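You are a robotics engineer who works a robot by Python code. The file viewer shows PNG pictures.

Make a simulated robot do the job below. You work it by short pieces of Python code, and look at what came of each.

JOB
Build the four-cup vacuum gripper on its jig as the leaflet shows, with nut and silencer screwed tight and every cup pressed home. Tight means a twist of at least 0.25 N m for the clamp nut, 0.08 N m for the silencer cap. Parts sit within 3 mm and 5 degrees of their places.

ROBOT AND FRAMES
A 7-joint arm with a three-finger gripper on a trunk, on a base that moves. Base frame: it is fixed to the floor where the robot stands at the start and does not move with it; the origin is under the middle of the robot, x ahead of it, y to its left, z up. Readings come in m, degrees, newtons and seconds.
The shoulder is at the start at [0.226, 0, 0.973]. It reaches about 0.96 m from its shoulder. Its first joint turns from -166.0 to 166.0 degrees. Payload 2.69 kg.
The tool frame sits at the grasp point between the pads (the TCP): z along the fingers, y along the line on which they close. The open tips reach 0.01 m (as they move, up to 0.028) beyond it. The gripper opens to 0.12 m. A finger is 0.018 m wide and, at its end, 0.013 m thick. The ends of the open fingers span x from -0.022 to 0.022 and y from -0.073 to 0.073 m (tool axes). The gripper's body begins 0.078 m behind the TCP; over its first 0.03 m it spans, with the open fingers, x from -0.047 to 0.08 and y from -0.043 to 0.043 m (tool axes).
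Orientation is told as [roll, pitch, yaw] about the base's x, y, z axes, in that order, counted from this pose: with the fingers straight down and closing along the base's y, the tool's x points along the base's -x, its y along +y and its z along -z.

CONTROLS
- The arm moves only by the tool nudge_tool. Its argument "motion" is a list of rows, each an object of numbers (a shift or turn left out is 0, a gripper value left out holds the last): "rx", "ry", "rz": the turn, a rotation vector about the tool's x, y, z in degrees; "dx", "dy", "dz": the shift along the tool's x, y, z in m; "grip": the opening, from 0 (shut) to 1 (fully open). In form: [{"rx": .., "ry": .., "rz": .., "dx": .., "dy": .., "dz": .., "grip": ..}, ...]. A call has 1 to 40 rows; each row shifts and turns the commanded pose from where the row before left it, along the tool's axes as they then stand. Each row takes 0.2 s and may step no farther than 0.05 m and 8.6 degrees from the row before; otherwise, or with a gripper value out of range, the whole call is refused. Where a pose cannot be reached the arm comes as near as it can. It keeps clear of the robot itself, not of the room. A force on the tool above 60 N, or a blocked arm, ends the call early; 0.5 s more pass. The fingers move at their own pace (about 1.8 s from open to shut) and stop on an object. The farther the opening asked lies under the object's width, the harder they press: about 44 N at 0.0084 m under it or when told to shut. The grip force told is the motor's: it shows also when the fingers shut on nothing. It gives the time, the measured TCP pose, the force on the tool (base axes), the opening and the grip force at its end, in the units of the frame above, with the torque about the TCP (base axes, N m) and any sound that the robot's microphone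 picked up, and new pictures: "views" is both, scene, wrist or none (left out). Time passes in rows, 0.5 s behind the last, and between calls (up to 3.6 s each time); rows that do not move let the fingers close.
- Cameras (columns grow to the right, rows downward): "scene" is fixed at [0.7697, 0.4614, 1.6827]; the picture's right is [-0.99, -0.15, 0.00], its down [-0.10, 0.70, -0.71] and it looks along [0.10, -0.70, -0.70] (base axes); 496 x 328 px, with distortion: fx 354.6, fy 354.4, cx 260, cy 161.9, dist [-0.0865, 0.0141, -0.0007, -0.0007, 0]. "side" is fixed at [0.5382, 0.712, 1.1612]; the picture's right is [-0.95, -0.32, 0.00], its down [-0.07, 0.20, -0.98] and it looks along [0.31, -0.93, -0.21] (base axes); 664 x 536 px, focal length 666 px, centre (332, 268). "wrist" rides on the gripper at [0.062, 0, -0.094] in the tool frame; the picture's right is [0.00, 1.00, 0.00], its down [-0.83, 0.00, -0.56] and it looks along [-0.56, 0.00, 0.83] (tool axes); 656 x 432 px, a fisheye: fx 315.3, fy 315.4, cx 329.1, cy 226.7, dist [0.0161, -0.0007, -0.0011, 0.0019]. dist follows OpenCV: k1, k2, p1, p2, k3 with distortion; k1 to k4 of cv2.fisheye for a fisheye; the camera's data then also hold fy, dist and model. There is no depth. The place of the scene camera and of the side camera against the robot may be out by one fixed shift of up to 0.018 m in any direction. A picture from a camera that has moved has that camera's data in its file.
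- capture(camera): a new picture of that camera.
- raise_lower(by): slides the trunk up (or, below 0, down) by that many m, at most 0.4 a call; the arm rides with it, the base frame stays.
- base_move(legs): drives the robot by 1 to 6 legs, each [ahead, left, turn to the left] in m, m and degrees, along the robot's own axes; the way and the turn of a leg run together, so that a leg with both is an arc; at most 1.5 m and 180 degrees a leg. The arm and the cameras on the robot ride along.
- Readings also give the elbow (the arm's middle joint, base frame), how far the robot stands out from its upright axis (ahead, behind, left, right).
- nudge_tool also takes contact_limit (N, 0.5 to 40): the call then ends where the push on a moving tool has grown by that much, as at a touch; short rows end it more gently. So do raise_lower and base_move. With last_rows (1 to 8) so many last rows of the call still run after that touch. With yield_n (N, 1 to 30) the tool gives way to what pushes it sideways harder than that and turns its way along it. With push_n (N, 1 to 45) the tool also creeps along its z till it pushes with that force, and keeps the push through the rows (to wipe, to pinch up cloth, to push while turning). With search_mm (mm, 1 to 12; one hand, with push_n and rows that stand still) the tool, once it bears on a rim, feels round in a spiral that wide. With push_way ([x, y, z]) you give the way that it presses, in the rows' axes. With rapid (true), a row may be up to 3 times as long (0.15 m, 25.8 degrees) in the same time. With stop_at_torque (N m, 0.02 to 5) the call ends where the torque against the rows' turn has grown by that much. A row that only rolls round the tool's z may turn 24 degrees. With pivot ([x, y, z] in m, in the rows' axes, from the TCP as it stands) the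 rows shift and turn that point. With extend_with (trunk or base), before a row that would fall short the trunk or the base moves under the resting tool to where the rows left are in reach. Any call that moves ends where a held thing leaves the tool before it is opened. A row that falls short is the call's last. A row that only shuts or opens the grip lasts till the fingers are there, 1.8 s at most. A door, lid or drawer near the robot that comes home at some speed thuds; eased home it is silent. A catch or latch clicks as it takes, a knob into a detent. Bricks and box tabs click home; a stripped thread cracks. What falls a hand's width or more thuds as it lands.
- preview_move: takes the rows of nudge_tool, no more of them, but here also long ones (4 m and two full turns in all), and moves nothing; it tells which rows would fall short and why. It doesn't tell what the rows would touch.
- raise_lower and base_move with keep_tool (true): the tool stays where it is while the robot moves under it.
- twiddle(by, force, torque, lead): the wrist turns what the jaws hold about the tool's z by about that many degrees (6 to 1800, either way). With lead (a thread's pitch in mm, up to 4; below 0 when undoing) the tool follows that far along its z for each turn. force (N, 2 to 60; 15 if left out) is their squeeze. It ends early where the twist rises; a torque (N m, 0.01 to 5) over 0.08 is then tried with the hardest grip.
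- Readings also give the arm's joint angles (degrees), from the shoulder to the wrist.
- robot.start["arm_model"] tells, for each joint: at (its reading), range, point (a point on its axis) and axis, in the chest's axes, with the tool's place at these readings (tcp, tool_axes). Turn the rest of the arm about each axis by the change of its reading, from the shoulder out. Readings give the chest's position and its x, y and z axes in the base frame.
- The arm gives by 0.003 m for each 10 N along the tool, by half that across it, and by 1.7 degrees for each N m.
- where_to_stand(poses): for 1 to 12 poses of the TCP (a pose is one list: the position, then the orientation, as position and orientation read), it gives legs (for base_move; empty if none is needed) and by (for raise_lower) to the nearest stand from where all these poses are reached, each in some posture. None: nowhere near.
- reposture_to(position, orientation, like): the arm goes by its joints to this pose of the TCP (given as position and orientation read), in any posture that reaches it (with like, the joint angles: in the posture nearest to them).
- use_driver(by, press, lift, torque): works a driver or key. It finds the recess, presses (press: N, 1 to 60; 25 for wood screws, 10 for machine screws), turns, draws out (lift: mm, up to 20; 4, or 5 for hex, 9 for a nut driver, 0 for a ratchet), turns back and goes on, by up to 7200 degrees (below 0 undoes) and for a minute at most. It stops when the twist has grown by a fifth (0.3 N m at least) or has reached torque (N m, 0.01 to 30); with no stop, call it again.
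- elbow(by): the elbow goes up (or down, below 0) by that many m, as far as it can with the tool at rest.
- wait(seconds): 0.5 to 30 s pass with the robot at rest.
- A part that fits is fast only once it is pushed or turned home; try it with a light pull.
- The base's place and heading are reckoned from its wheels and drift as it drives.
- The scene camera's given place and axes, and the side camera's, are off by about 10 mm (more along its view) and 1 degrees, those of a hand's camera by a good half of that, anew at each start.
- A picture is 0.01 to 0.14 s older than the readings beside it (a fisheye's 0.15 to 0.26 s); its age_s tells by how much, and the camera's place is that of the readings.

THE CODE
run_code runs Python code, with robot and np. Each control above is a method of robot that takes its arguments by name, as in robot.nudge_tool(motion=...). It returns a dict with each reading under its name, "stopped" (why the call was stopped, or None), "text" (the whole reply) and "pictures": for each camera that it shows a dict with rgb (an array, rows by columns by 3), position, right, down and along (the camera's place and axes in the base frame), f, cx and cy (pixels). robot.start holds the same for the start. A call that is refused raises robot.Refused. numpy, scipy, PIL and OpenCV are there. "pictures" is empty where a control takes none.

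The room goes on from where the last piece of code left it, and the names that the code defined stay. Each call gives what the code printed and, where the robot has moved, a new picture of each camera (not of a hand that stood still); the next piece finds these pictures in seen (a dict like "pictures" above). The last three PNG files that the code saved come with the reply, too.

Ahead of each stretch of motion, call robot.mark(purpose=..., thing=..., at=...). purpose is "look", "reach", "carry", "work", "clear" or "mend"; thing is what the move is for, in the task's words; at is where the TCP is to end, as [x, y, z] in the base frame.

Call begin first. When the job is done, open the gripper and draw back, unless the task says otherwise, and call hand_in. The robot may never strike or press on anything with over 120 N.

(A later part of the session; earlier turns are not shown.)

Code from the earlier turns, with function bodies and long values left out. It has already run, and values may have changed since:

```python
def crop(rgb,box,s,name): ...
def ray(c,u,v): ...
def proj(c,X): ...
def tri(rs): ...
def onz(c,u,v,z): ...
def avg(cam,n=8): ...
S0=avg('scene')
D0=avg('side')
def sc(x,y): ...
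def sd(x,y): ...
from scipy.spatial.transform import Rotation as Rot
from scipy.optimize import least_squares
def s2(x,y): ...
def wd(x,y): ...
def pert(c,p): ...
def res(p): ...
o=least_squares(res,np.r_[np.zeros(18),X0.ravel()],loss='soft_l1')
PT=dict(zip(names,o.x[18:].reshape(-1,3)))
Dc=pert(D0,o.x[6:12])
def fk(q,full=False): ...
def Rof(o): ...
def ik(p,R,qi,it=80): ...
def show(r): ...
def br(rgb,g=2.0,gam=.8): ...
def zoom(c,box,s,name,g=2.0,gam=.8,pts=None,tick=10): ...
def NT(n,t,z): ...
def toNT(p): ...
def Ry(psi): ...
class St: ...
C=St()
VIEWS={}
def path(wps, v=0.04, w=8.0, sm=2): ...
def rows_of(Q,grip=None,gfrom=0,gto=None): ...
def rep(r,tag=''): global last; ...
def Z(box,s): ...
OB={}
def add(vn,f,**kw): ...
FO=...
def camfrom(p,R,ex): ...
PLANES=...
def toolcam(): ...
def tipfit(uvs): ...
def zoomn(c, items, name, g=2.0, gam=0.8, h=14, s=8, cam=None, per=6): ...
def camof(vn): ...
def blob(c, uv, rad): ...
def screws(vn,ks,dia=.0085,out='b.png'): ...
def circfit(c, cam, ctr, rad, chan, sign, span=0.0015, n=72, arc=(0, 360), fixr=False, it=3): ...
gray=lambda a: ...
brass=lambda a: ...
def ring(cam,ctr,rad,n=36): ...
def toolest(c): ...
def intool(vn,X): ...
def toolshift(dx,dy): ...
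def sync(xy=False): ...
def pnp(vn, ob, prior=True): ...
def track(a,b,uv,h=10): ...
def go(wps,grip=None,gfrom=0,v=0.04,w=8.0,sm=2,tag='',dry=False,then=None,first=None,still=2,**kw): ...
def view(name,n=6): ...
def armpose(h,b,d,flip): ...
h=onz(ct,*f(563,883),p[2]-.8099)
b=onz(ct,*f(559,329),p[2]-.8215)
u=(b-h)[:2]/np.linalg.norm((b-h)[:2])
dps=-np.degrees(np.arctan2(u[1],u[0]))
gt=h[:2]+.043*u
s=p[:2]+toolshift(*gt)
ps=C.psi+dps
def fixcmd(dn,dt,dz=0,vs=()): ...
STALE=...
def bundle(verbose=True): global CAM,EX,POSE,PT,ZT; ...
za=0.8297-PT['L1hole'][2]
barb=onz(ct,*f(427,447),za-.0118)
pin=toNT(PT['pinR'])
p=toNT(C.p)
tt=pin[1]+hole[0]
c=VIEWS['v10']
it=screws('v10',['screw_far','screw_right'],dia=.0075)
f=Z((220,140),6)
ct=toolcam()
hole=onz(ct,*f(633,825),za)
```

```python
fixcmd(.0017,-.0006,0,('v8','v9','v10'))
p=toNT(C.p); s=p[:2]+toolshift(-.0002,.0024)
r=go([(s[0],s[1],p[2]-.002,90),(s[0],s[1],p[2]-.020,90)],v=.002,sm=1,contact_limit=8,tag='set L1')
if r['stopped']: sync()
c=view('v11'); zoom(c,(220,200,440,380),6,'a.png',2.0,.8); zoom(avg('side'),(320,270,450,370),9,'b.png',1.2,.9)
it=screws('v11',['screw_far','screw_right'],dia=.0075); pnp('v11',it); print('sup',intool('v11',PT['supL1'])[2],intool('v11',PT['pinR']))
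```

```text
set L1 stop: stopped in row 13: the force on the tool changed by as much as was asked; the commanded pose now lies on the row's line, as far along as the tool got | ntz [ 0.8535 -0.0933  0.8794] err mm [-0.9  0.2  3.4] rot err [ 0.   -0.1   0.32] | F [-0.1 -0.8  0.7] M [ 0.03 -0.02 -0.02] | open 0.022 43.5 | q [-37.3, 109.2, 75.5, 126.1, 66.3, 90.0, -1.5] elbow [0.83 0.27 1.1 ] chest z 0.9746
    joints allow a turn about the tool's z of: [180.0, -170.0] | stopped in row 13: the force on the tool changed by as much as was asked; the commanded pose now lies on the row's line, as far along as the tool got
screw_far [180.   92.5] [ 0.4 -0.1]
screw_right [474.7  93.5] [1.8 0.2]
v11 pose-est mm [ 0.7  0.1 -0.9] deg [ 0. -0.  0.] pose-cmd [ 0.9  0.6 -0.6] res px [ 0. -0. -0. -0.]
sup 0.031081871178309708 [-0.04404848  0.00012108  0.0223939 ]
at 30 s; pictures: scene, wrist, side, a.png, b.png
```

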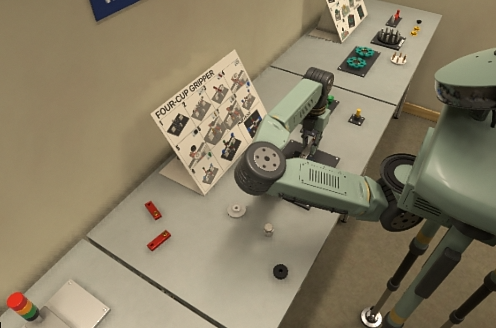

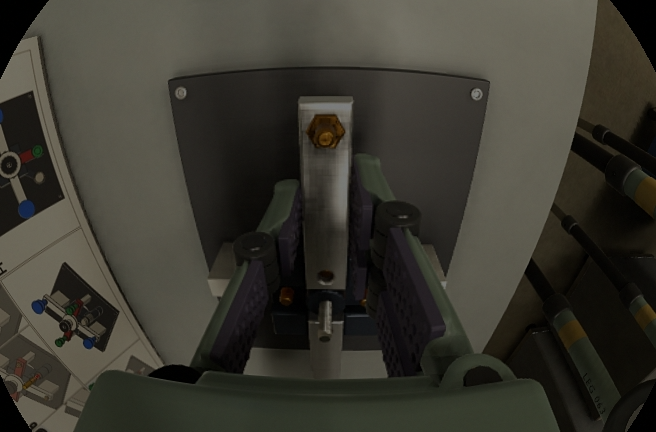

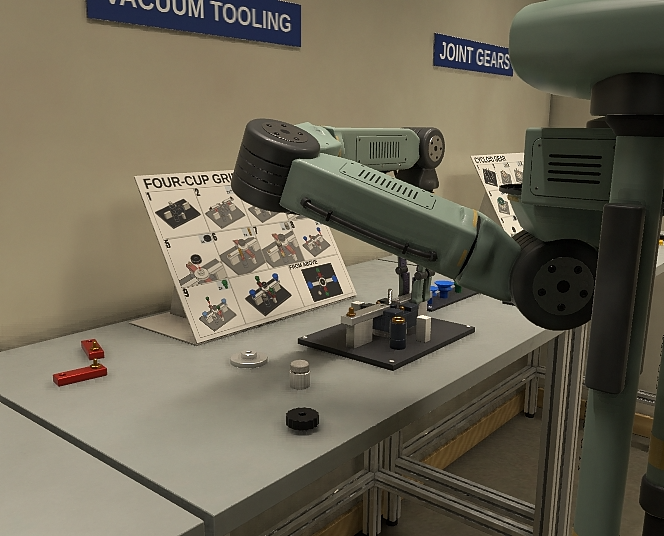

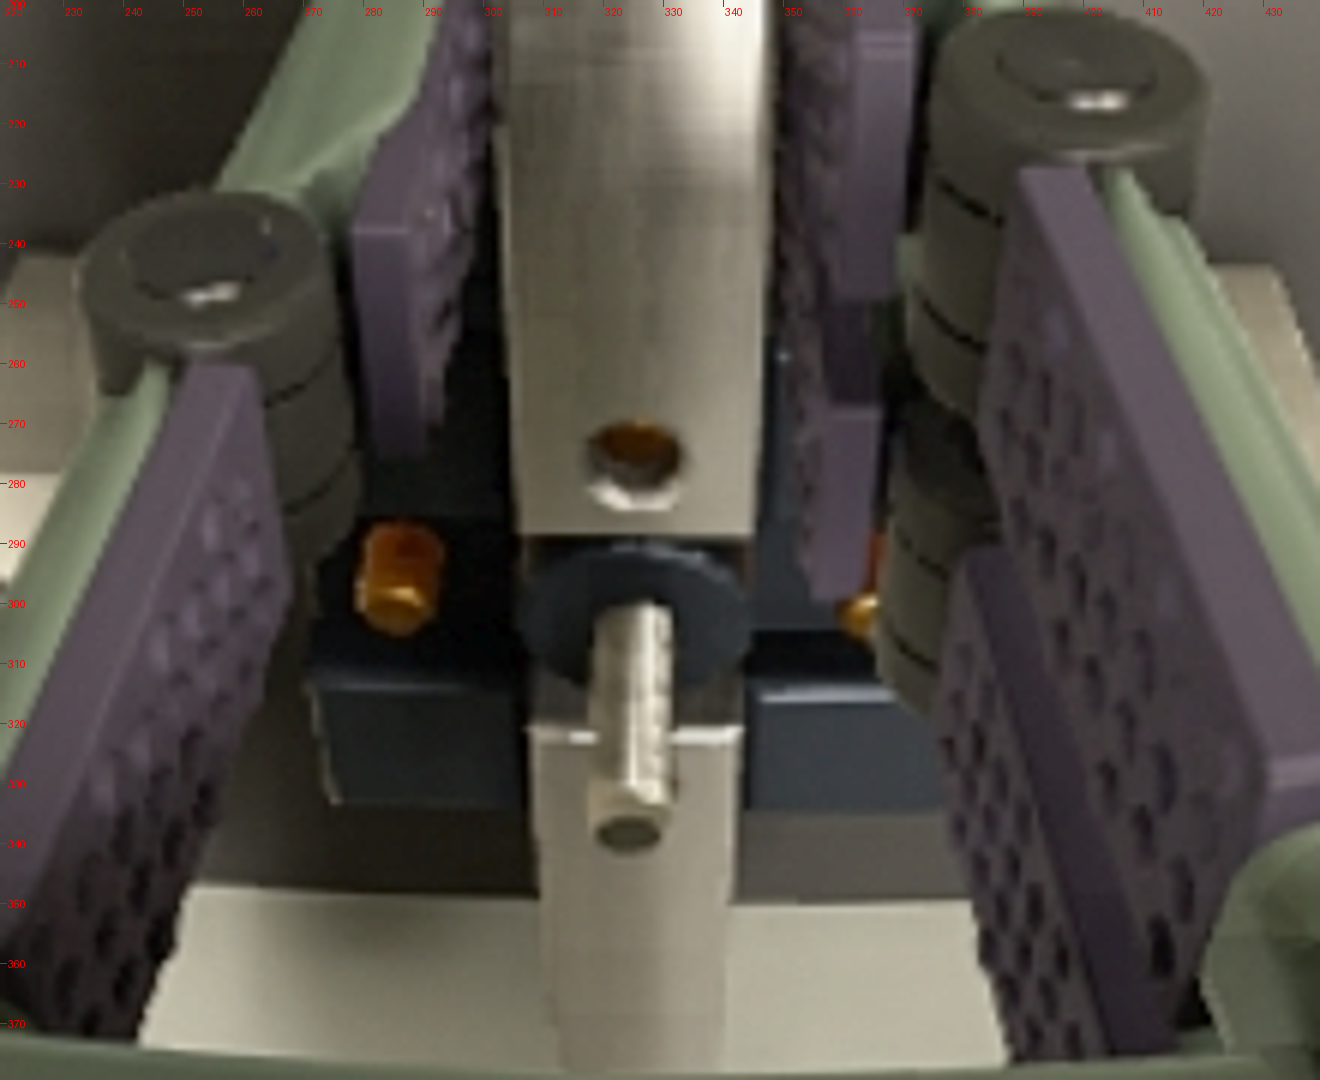

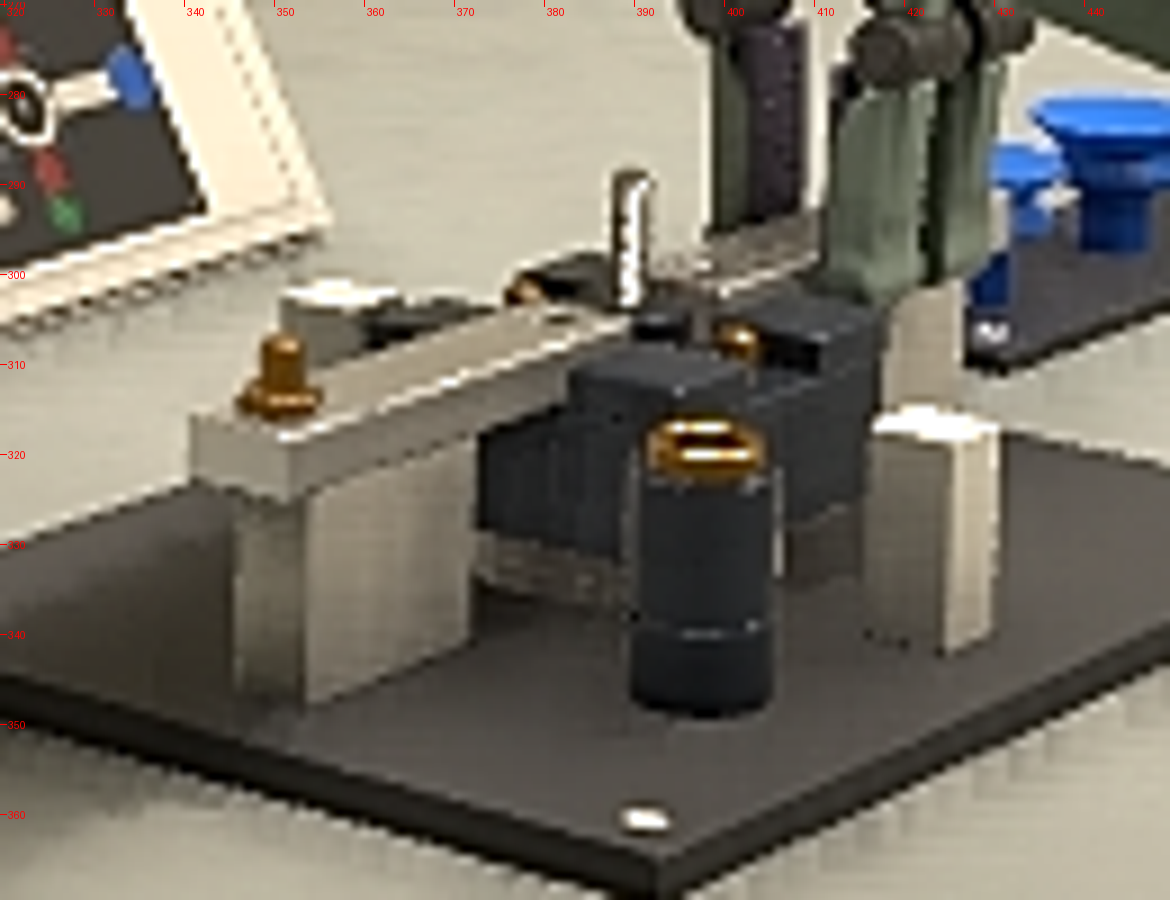

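```python
g,ps=armpose(PT['R1hole'],PT['R1barb'],.039,True); print(g,ps)
p=toNT(C.p)
robot.mark(purpose='clear',thing='second long arm',at=NT(p[0],p[1],0.925).tolist())
r=robot.nudge_tool(motion=[dict(grip=.034/.12)]); C.g=.034/.12; rep(r,'release')
robot.mark(purpose='reach',thing='short red arm',at=NT(g[0],g[1],0.83).tolist())
wps=[(p[0],p[1],0.94,90),(0.89,0.08,0.94,87),(0.98,0.34,0.91,ps),(g[0],g[1],0.89,ps),(g[0],g[1],0.865,ps)]
go(wps,dry=True); go(wps,tag='over R1')
c=view('v12'); zoom(c,(200,40,460,330),4.5,'a.png',2.0,.8,pts=proj(camof('v12'),np.array([PT['R1hole'],PT['R1barb']])))
```

```text
[1.07071959 0.39781553] 80.25824310034925
release stop: None | ntz [ 0.8535 -0.0933  0.8794] err mm [-0.9  0.2  0. ] rot err [ 0.1  -0.1   0.32] | F [-0.8  0.3  0.6] M [-0.03  0.02 -0.01] | open 0.0348 0.0 | q [-37.2, 109.2, 75.5, 126.1, 66.3, 90.0, -1.5] elbow [0.83 0.27 1.1 ] chest z 0.9747
    mean force: [0.21, -0.39, 0.12] | joints allow a turn about the tool's z of: [180.0, -170.0]
21 every row is in reach
over R1 stop: None | ntz [1.0697 0.3982 0.8656] err mm [-1.   0.4  0.6] rot err [-0.05 -0.3   0.27] | F [ 0.2 -0.2 -0.4] M [-0.017  0.015 -0.02 ] | open 0.0348 0.1 | q [-66.9, 100.4, 84.4, 72.0, 82.0, 98.3, 93.4] elbow [0.71 0.4  1.04] chest z 0.9746
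    mean force: [0.29, -0.2, -0.33] | joints allow a turn about the tool's z of: [70.0, -270.0]
at 35 s; pictures: scene, wrist, side, a.png
```

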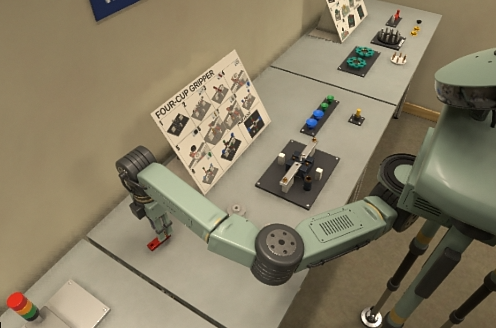

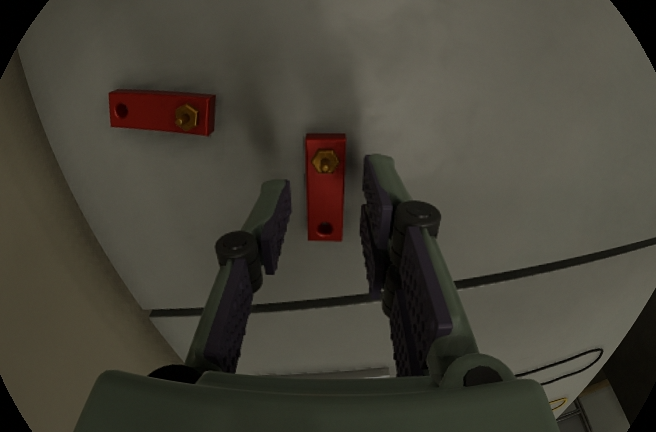

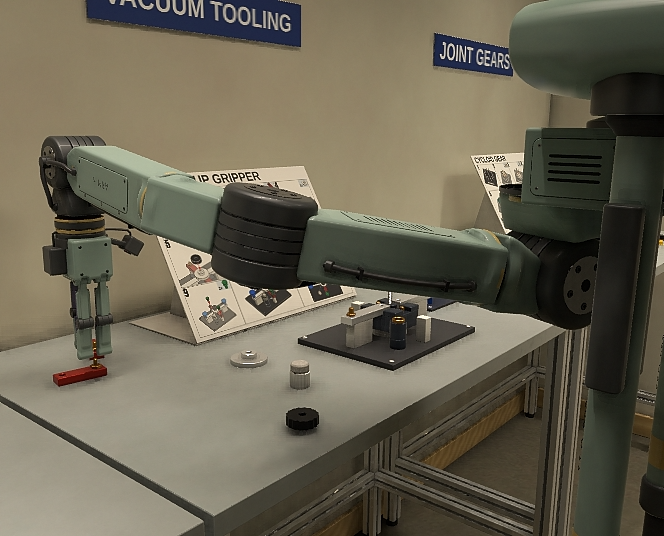

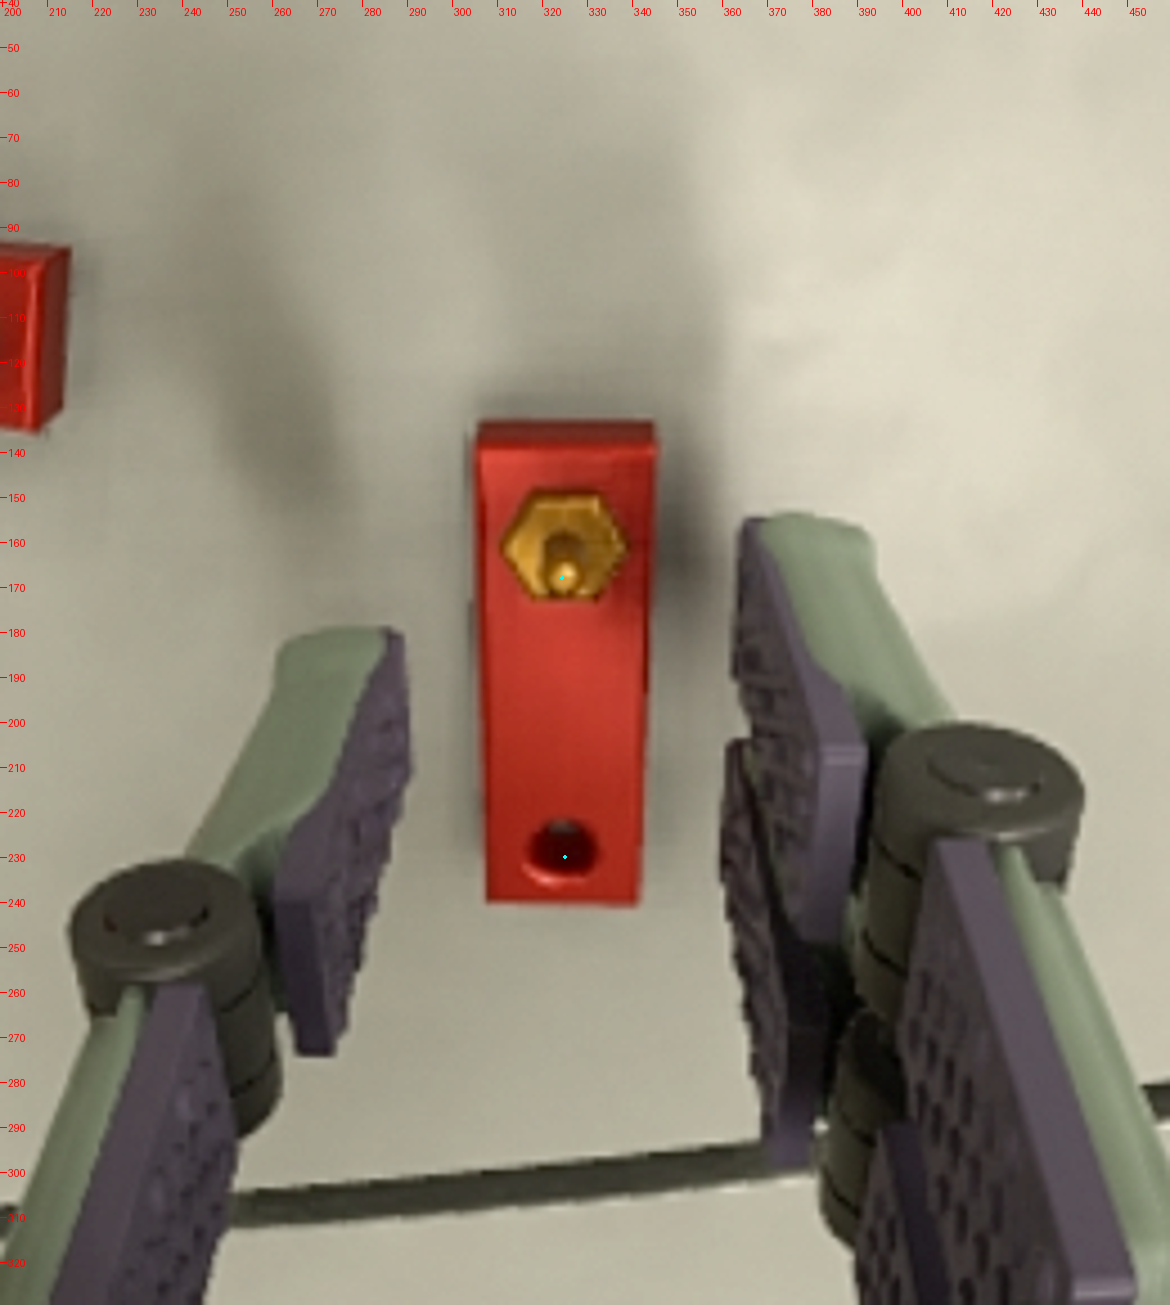

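```python
f=Z((200,40),4.5); add('v12',f,R1hole=(563,854),R1barb=(565,577))
def descend_arm(fh,fb,d,flip,tag):
    ct=toolcam(); p=toNT(C.p); h=onz(ct,*fh,p[2]-.8098); b=onz(ct,*fb,p[2]-.8215); print(h,b,np.linalg.norm((b-h)[:2]))
    u=(b-h)[:2]/np.linalg.norm((b-h)[:2]); uu=u if flip else -u; dps=-np.degrees(np.arctan2(uu[1],uu[0])); gt=h[:2]+d*u; print(gt,dps)
    s=p[:2]+toolshift(*gt); ps=C.psi+dps
    go([(s[0],s[1],0.850,ps),(s[0],s[1],0.8296,ps)],v=.015,then=0.011/.12,tag=tag)
descend_arm(f(563,854),f(565,577),.039,True,'grasp R1')
c=view('v13'); zoom(c,(260,140,390,310),7,'a.png',2,.8); zoom(VIEWS['v12'],(0,30,230,350),4,'b.png',2,.8)
```

```text
[-0.03718572 -0.00106488  0.0552    ] [ 0.00887558 -0.00039489  0.0435    ] 0.04606617474105555
[ 0.00181016 -0.00049766] -0.8333442041564577
grasp R1 stop: None | ntz [1.0702 0.3968 0.8312] err mm [-0.7  0.9  1.6] rot err [ 0.06 -0.21  0.2 ] | F [-0.8 -0.4 -0.2] M [-0.019 -0.007 -0.03 ] | open 0.022 40.2 | q [-67.4, 97.8, 86.2, 73.9, 83.7, 95.6, 93.3] elbow [0.71 0.4  1.03] chest z 0.9746
    mean force: [0.19, 0.17, -0.16] | joints allow a turn about the tool's z of: [70.0, -270.0]
at 37 s; pictures: scene, wrist, side, a.png, b.png
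```

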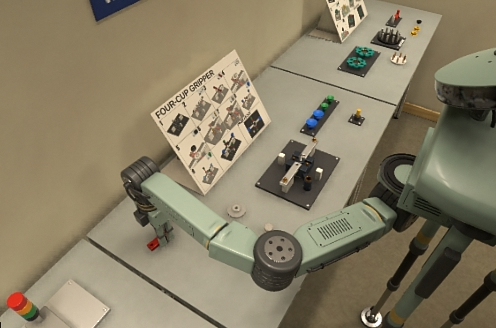

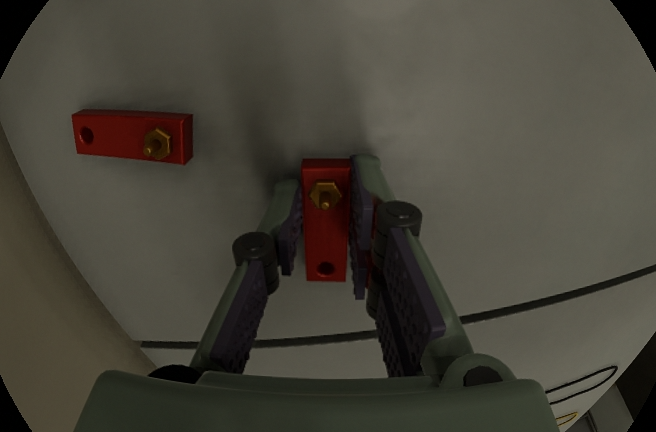

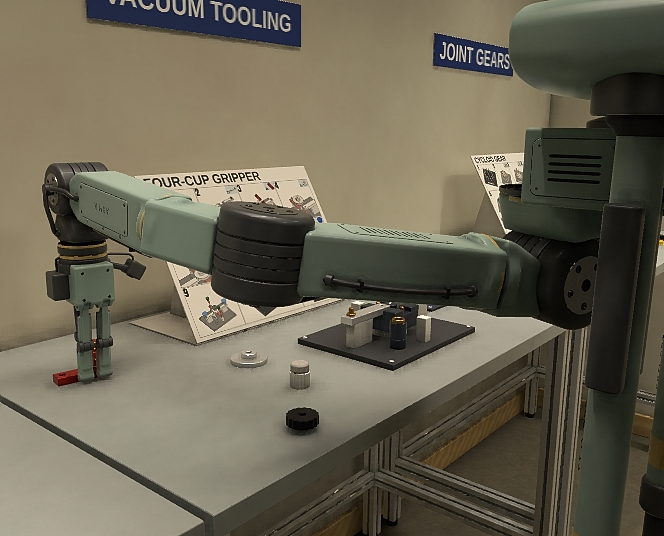

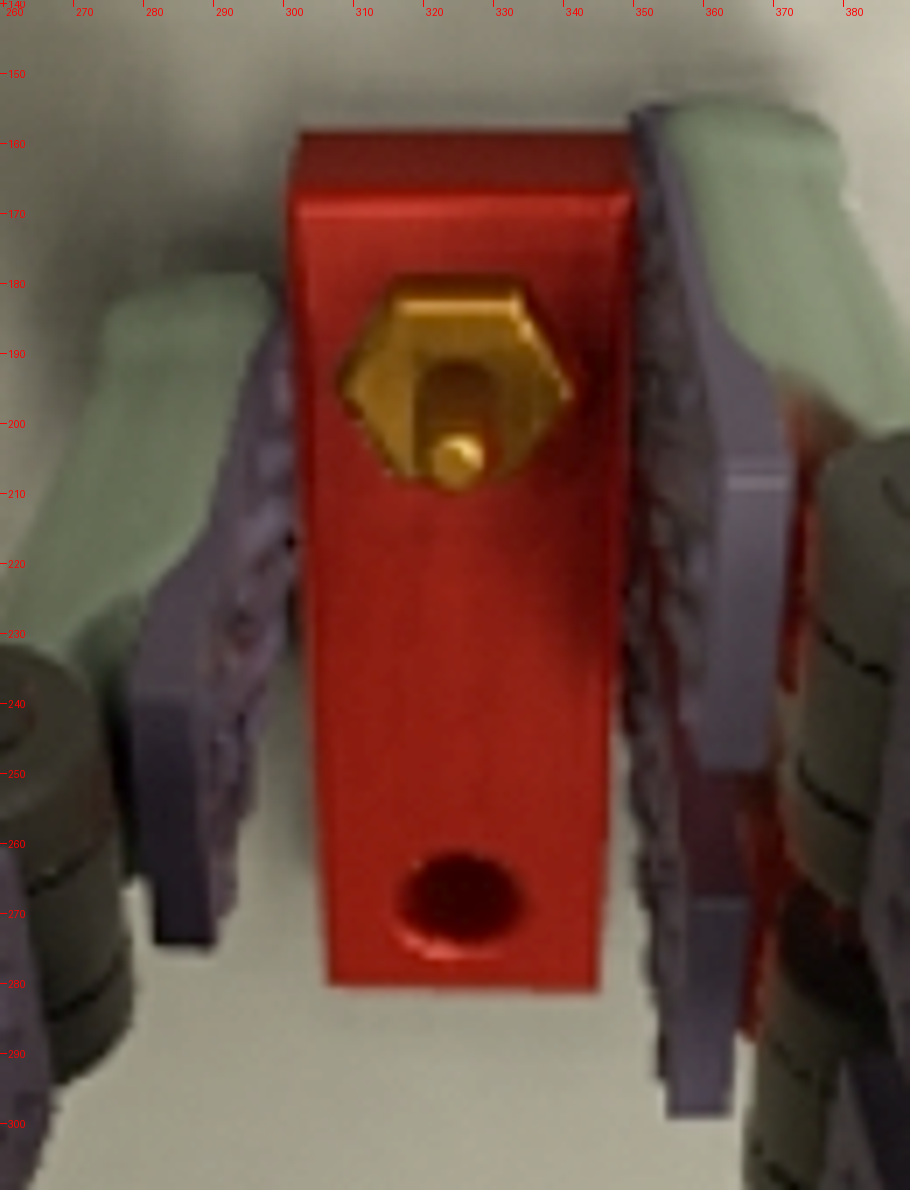

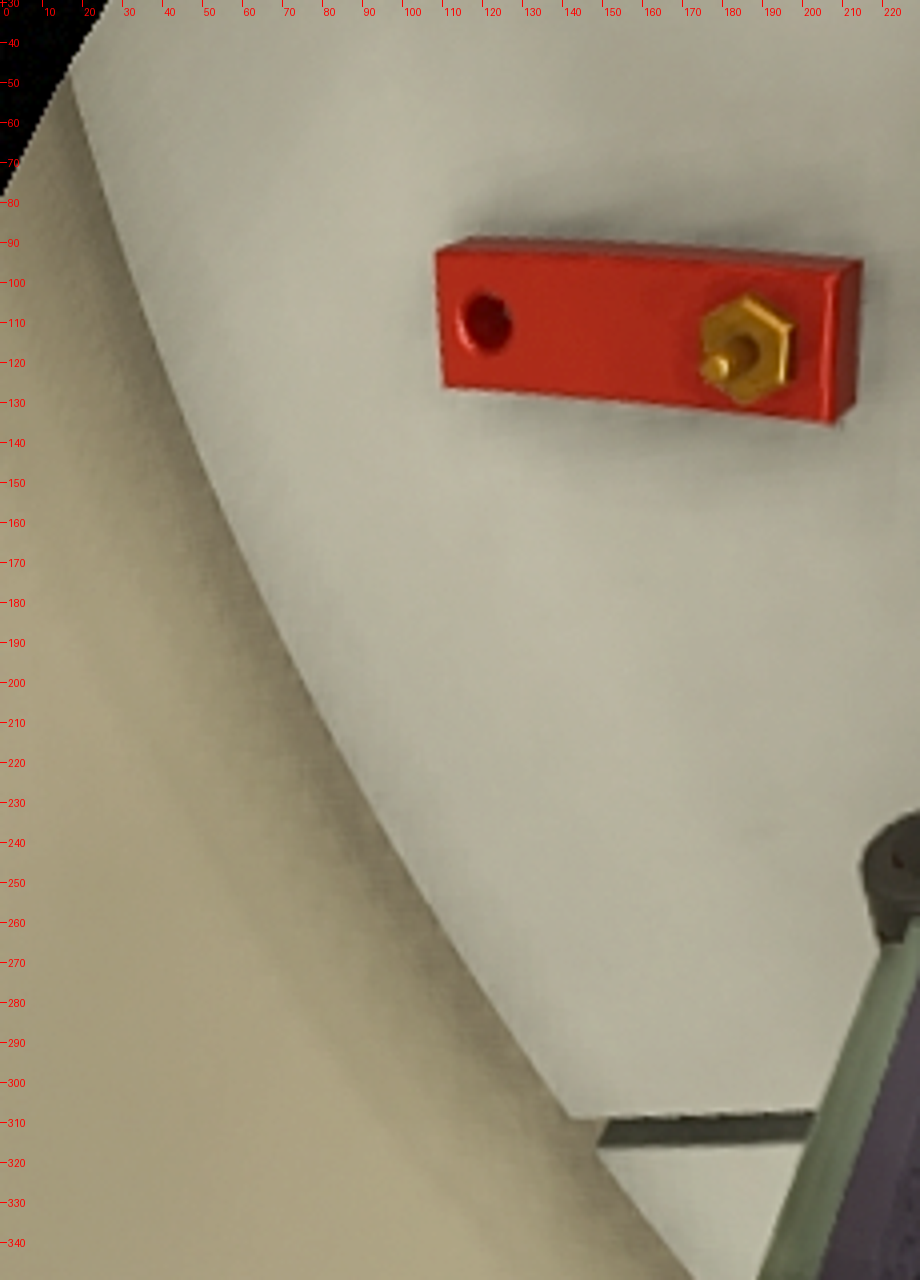

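```python
f=Z((0,30),4); add('v12',f,R2hole=(484,323),R2barb=(714,368))
for uv in[(72,80),(250,560),(570,1118)]: print('back edge',toNT(onz(camof('v12'),*f(*uv),.798)))
def inhand(fh,fb,L):
    ct=toolcam(); from scipy.optimize import brentq
    g=lambda z:np.linalg.norm((onz(ct,*fh,z)-onz(ct,*fb,z-.0118))[:2])-L
    z=brentq(g,0,.05); print('z by length',z)
    return z
f=Z((260,140),7); ct=toolcam(); inhand(f(461,903),f(458,464),.046)
za=.0205; hole=onz(ct,*f(461,903),za); barb=onz(ct,*f(458,464),za-.0118); print(hole,barb)
pin=toNT(PT['pinB']); p=toNT(C.p); nn=pin[0]-hole[0]
robot.mark(purpose='carry',thing='short red arm',at=NT(nn,pin[1],0.88).tolist())
wps=[(p[0],p[1],0.88,C.psi),(0.97,0.30,0.935,108),(nn,pin[1]+.015,0.935,178),(nn,pin[1],0.92,180),(nn,pin[1],0.896,180)]
go(wps,dry=True); go(wps,tag='over pinB')
c=view('v14'); zoom(c,(220,140,440,340),6,'a.png',2.0,.8,pts=proj(camof('v14'),np.array([PT[k] for k in('pinR','pinF','pinB','stud','pinL')])))
```

```text
back edge [1.27220526 0.25600878 0.798     ]
back edge [1.27054374 0.35781186 0.798     ]
back edge [1.27189303 0.50900256 0.798     ]
z by length 0.02305724918952093
[-3.88764252e-02  6.53704145e-05  2.05000000e-02] [0.00634695 0.00027762 0.0087    ]
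19 every row is in reach
over pinB stop: None | ntz [ 0.919  -0.0269  0.8965] err mm [ 1.2 -2.1  0.5] rot err [-0.2  -0.    0.12] | F [ 0.3 -0.5 -0.1] M [-0.013  0.006  0.03 ] | open 0.022 43.2 | q [-47.0, 109.1, 75.6, 119.3, 66.3, 92.5, -75.2] elbow [0.79 0.31 1.1 ] chest z 0.9749
    mean force: [-0.19, 0.16, -1.02] | joints allow a turn about the tool's z of: [250.0, -100.0]
at 41 s; pictures: scene, wrist, side, a.png
```

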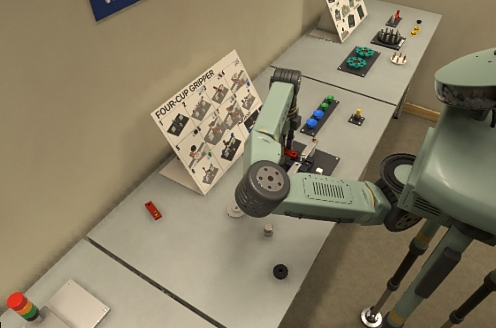

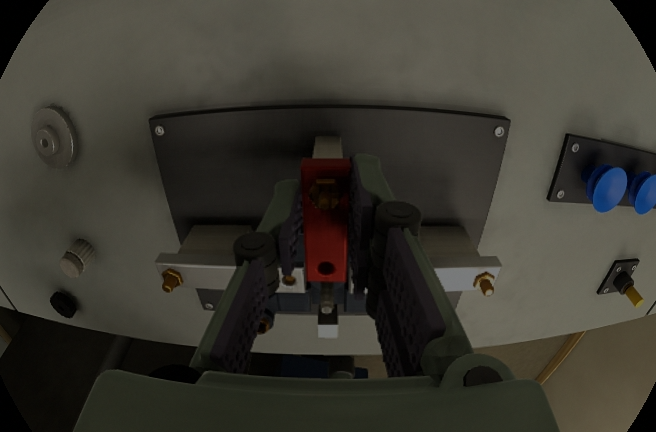

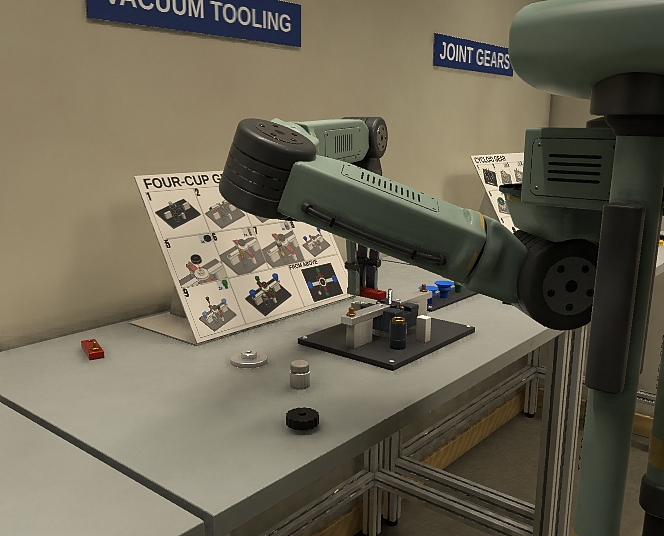

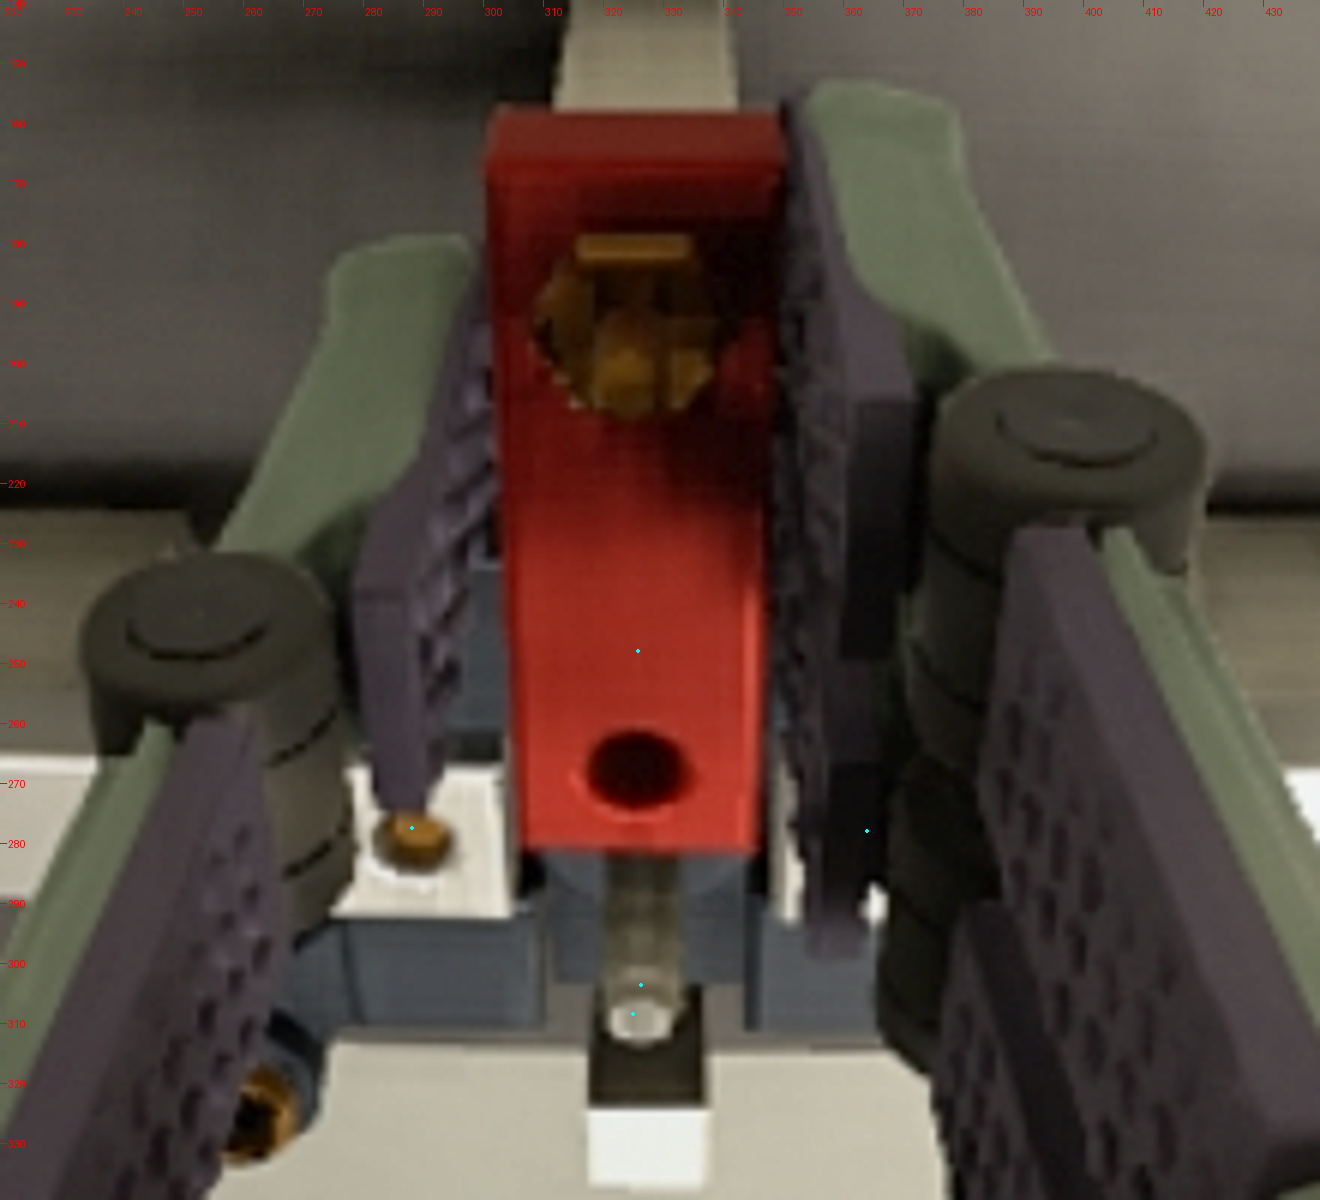

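```python
c=VIEWS['v14']; it=screws('v14',['screw_far','screw_left'],dia=.0075); zoomn(c,it,'b.png')
f=Z((220,140),6)
pnp('v14',dict(screw_far=it['screw_far'],screw_left=it['screw_left'],stud=f(639,1020),supF1=f(707,1186),supF2=f(589,1186),supF3=f(588,1106),supF4=f(708,1107)))
def vedge(c,col,r0,r1,chan=gray,w=6):
    pr=chan(c['rgb'].astype(float))[r0:r1,col-w:col+w+1].mean(1); g=np.abs(np.diff(pr)); j=g.argmax(); a=max(j-1,0); gg=g[a:j+2]
    return r0+.5+(gg*np.arange(a,a+len(gg))).sum()/gg.sum()
ct=toolcam()
for v in('v4','v9','v12','v13'): print(v,toolest(VIEWS[v])[0][2].round(4),VIEWS[v]['position'][2]-.0943,VIEWS[v]['read'][0][2],VIEWS[v]['cmd'][0][2])
z12=toolest(VIEWS['v12'])[0][2]-.8098
e=[vedge(VIEWS['v12'],325,128,136),vedge(VIEWS['v12'],325,237,246)]; a=onz(ct,325,e[0],z12+.012);b=onz(ct,325,e[1],z12+.0005); L=a[0]-b[0]; print(e,L)
e=[vedge(VIEWS['v13'],325,153,162),vedge(VIEWS['v13'],325,277,286)]
for z in(.0195,.0205,.0215): a=onz(ct,325,e[0],z+.012);b=onz(ct,325,e[1],z+.0005); print(z,a[0],b[0],a[0]-b[0],onz(ct,*f(637,772),z))
print('pin',intool('v14',PT['pinB']),'pinF',intool('v14',PT['pinF']),'sup',intool('v14',PT['supL1'])[2])
```

```text
screw_far [498.7 131.6] [ 0.4 -0.3]
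screw_left [158.5 129.9] [0.6 0.3]
v14 pose-est mm [0.4 0.5 0.3] deg [-0.04  0.2  -0.1 ] pose-cmd [1.2 0.5 0.4] res px [-0.1  0.   0.  -0.1  0.  -1.3 -0.1  0.2  0.4  0.1 -0.3  0.3  0.1  0.1]
v4 0.8303 0.8301000000000001 0.8306 0.8302999999999999
v9 0.8297 0.8297000000000001 0.8296 0.8298000000000003
v12 0.8654 0.8654999999999999 0.8656 0.8650000000000002
v13 0.8307 0.8311 0.8312 0.8295999999999996
[np.float64(132.8613231552163), np.float64(240.43423597678918)] 0.06670736420077089
0.0195 0.01894692335730419 -0.04746973679962117 0.06641666015692536 [-0.03775982  0.0002527   0.0195    ]
0.0205 0.018557993288675738 -0.04842078130749819 0.06697877459617393 [-0.03863735  0.00023125  0.0205    ]
0.0215 0.0181690632200473 -0.04937182581537522 0.06754088903542252 [-0.03951488  0.0002098   0.0215    ]
pin [-0.03993236  0.00043914  0.04003648] pinF [-0.08800698  0.00076465  0.04027766] sup 0.04877568781674428
at 41 s; pictures: b.png
```

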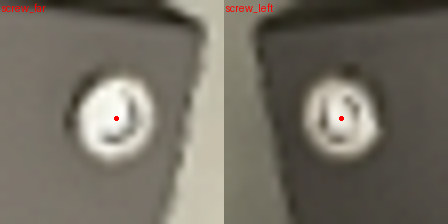

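```python
p=toNT(C.p); s=p[:2]+toolshift(-.0013,.0002)
r=go([(s[0],s[1],p[2]-.002,180),(s[0],s[1],p[2]-.020,180)],v=.002,sm=1,contact_limit=8,tag='set R1')
if r['stopped']: sync()
c=view('v15'); zoom(c,(220,200,440,380),6,'a.png',2.0,.8); zoom(avg('side'),(320,270,450,370),9,'b.png',1.2,.9)
it=screws('v15',['screw_far','screw_left'],dia=.0075); pnp('v15',it); print('sup',intool('v15',PT['supL1'])[2],intool('v15',PT['pinB']))
```

```text
set R1 stop: stopped in row 12: the force on the tool changed by as much as was asked; the commanded pose now lies on the row's line, as far along as the tool got | ntz [ 0.9169 -0.0252  0.8801] err mm [ 0.3 -0.2  4.1] rot err [-0.1   0.2   0.22] | F [-0.7 -0.2  0.7] M [-0.006 -0.067  0.05 ] | open 0.022 43.8 | q [-47.1, 108.3, 77.3, 120.4, 67.8, 91.1, -75.8] elbow [0.8  0.31 1.09] chest z 0.9748
    joints allow a turn about the tool's z of: [250.0, -100.0] | stopped in row 12: the force on the tool changed by as much as was asked; the commanded pose now lies on the row's line, as far along as the tool got
screw_far [510.7 136.9] [-0.5  1. ]
screw_left [147.8 134.5] [-0.6  1.6]
v15 pose-est mm [ 0.7 -0.4 -0.4] deg [-0.   -0.   -0.08] pose-cmd [1.3 0.3 0.1] res px [-0.  0.  0. -0.]
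sup 0.03250973455499819 [-0.03883706  0.0001157   0.02374659]
at 44 s; pictures: scene, wrist, side, a.png, b.png
```

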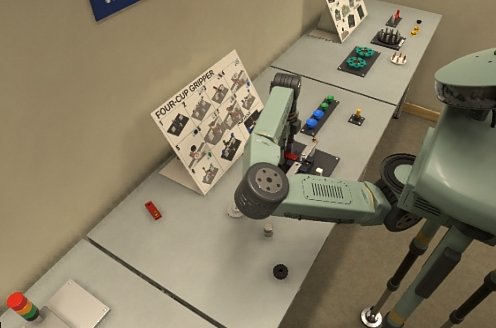

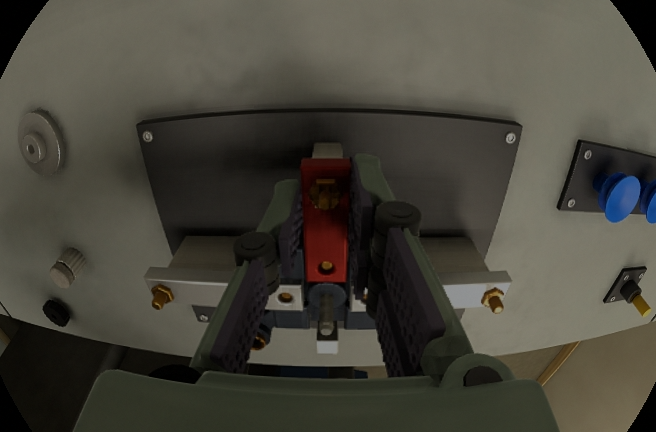

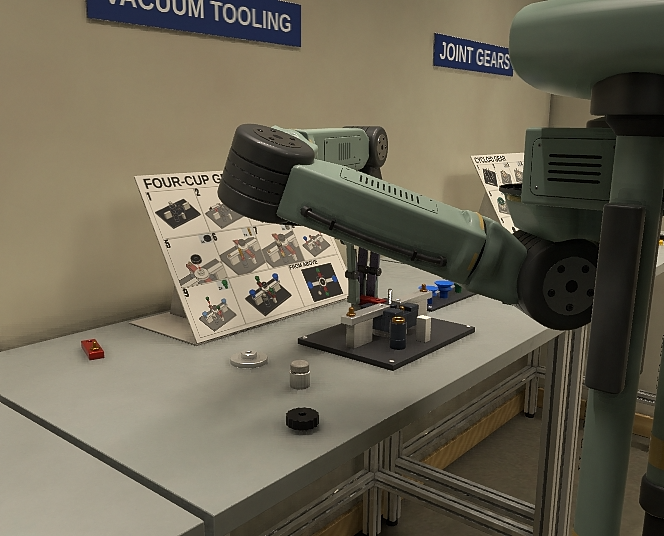

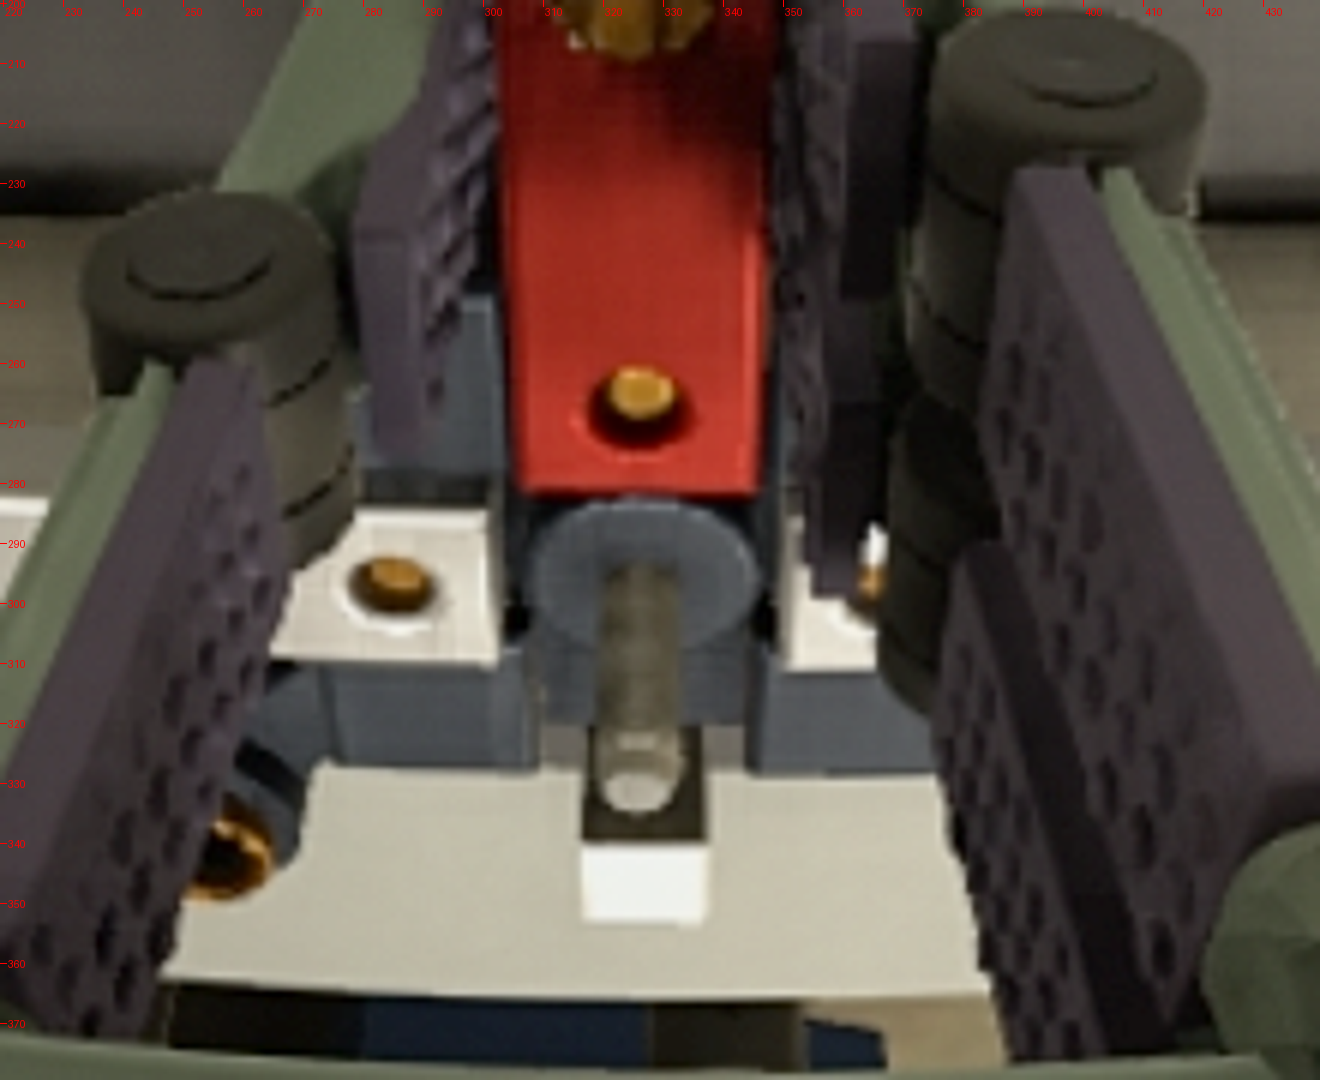

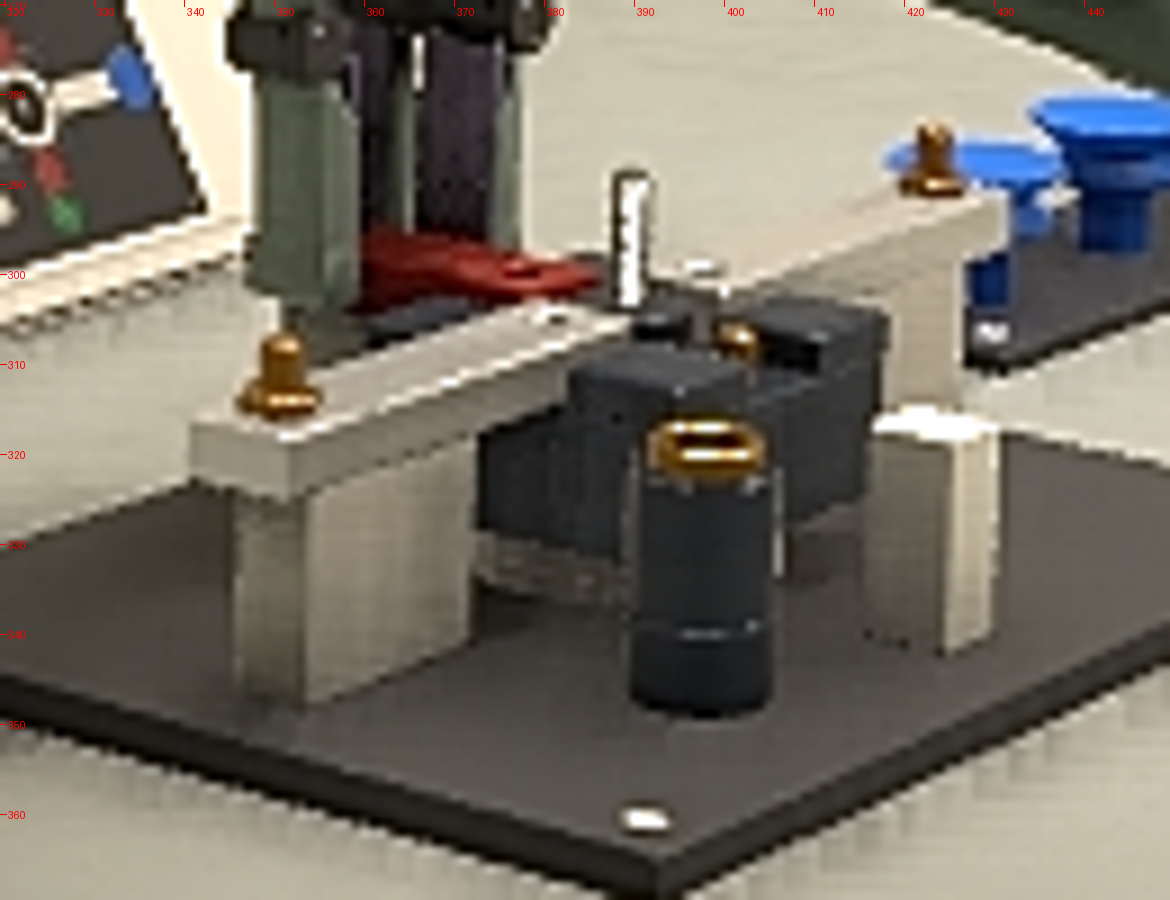

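```python
o_,d_=ray(CAM['D'] if 'D' in CAM else Dc,663.5,101); p0=np.array(robot.start['position']); X=o_+d_*(p0[1]+.003-o_[1])/d_[1]; o2,d2=ray(CAM['D'],548.5,150); X2=o2+d2*(p0[1]+.003-o2[1])/d2[1]; print('housing out',X-X2)
bundle(False)
g,ps=armpose(PT['R2hole'],PT['R2barb'],.039,False); print(g,ps)
p=toNT(C.p)
robot.mark(purpose='clear',thing='short red arm',at=NT(p[0],p[1],0.925).tolist())
r=robot.nudge_tool(motion=[dict(grip=.034/.12)]); C.g=.034/.12; rep(r,'release')
robot.mark(purpose='reach',thing='second short red arm',at=NT(g[0],g[1],0.83).tolist())
wps=[(p[0],p[1],0.94,180),(0.925,0.10,0.94,174),(0.99,0.335,0.915,ps),(g[0],g[1],0.89,ps),(g[0],g[1],0.862,ps)]
go(wps,dry=True); go(wps,tag='over R2')
c=view('v16'); zoom(c,(240,60,420,260),6,'a.png',2.0,.8,pts=proj(camof('v16'),np.array([PT['R2hole'],PT['R2barb']])))
```

```text
housing out [-0.0852534   0.          0.04041772]
cost 68.2 EX mm [ 10.69   3.02 -12.12] deg [ 0.57 -0.05 -0.11] sd [0.32 0.32 0.85] [0.06 0.07 0.08] ztip 0.01
v1 [-0.3  0.6  0.2] [ 0.02 -0.01  0.02] rms 0.25 [('supR2', [-1.0, -0.1])]
v2 [ 1.2  2.  -0.3] [0.05 0.02 0.47] rms 0.22 []
v0 [4.2 2.7 0.4] [-0.11  0.05 -0.22] rms 0.49 [('stud', [-0.6, 1.1]), ('tube', [0.4, 1.2])]
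v3 [-0.6 -0.1  0.3] [ 0.01 -0.04  0.  ] rms 0.12 []
v4 [-0.   0.3 -0.3] [0.01 0.02 0.02] rms 0.05 []
v5 [-0.1 -0.4  3.8] [ 0.01 -0.02 -0.08] rms 0.19 []
v6 [-0.3 -0.4  0.6] [-0.02 -0.03  0.02] rms 0.15 []
v8 [-0.3 -0.4  0. ] [-0.    0.01  0.  ] rms 0.05 []
v10 [ 0.   0.  -0.1] [ 0.  0. -0.] rms 0.25 []
v11 [ 0.3  0.1 -0.4] [ 0.   -0.02  0.02] rms 0.09 []
v12 [ 0.1  0.1 -0.1] [-0.   -0.01  0.01] rms 0.1 []
v14 [-0.1  0.2  0.4] [ 0.01  0.07 -0.04] rms 0.19 []
v15 [ 0.3 -0.5 -0.1] [-0.03  0.   -0.01] rms 0.06 []
[1.14551742 0.34746743] 159.49502832962918
release stop: None | ntz [ 0.9175 -0.0239  0.8805] err mm [1.  1.1 0.4] rot err [-0.1   0.2   0.22] | F [-0.2  0.2  0.7] M [0.013 0.048 0.02 ] | open 0.0341 0.1 | q [-47.2, 108.3, 77.3, 120.6, 67.8, 91.1, -75.7] elbow [0.8  0.31 1.1 ] chest z 0.9748
    mean force: [-0.39, -0.05, -0.17] | joints allow a turn about the tool's z of: [250.0, -100.0]
20 every row is in reach
over R2 stop: None | ntz [1.1446 0.3488 0.8648] err mm [-0.9  1.4  2.8] rot err [ 0.21 -0.29  0.13] | F [-0.4 -0.1 -0.3] M [ 0.007 -0.019  0.   ] | open 0.0341 0.1 | q [-51.9, 100.9, 87.7, 56.4, 82.3, 97.7, 15.2] elbow [0.79 0.35 1.05] chest z 0.9762
    mean force: [0.4, -0.67, -0.22] | joints allow a turn about the tool's z of: [150.0, -190.0]
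at 49 s; pictures: scene, wrist, side, a.png
```

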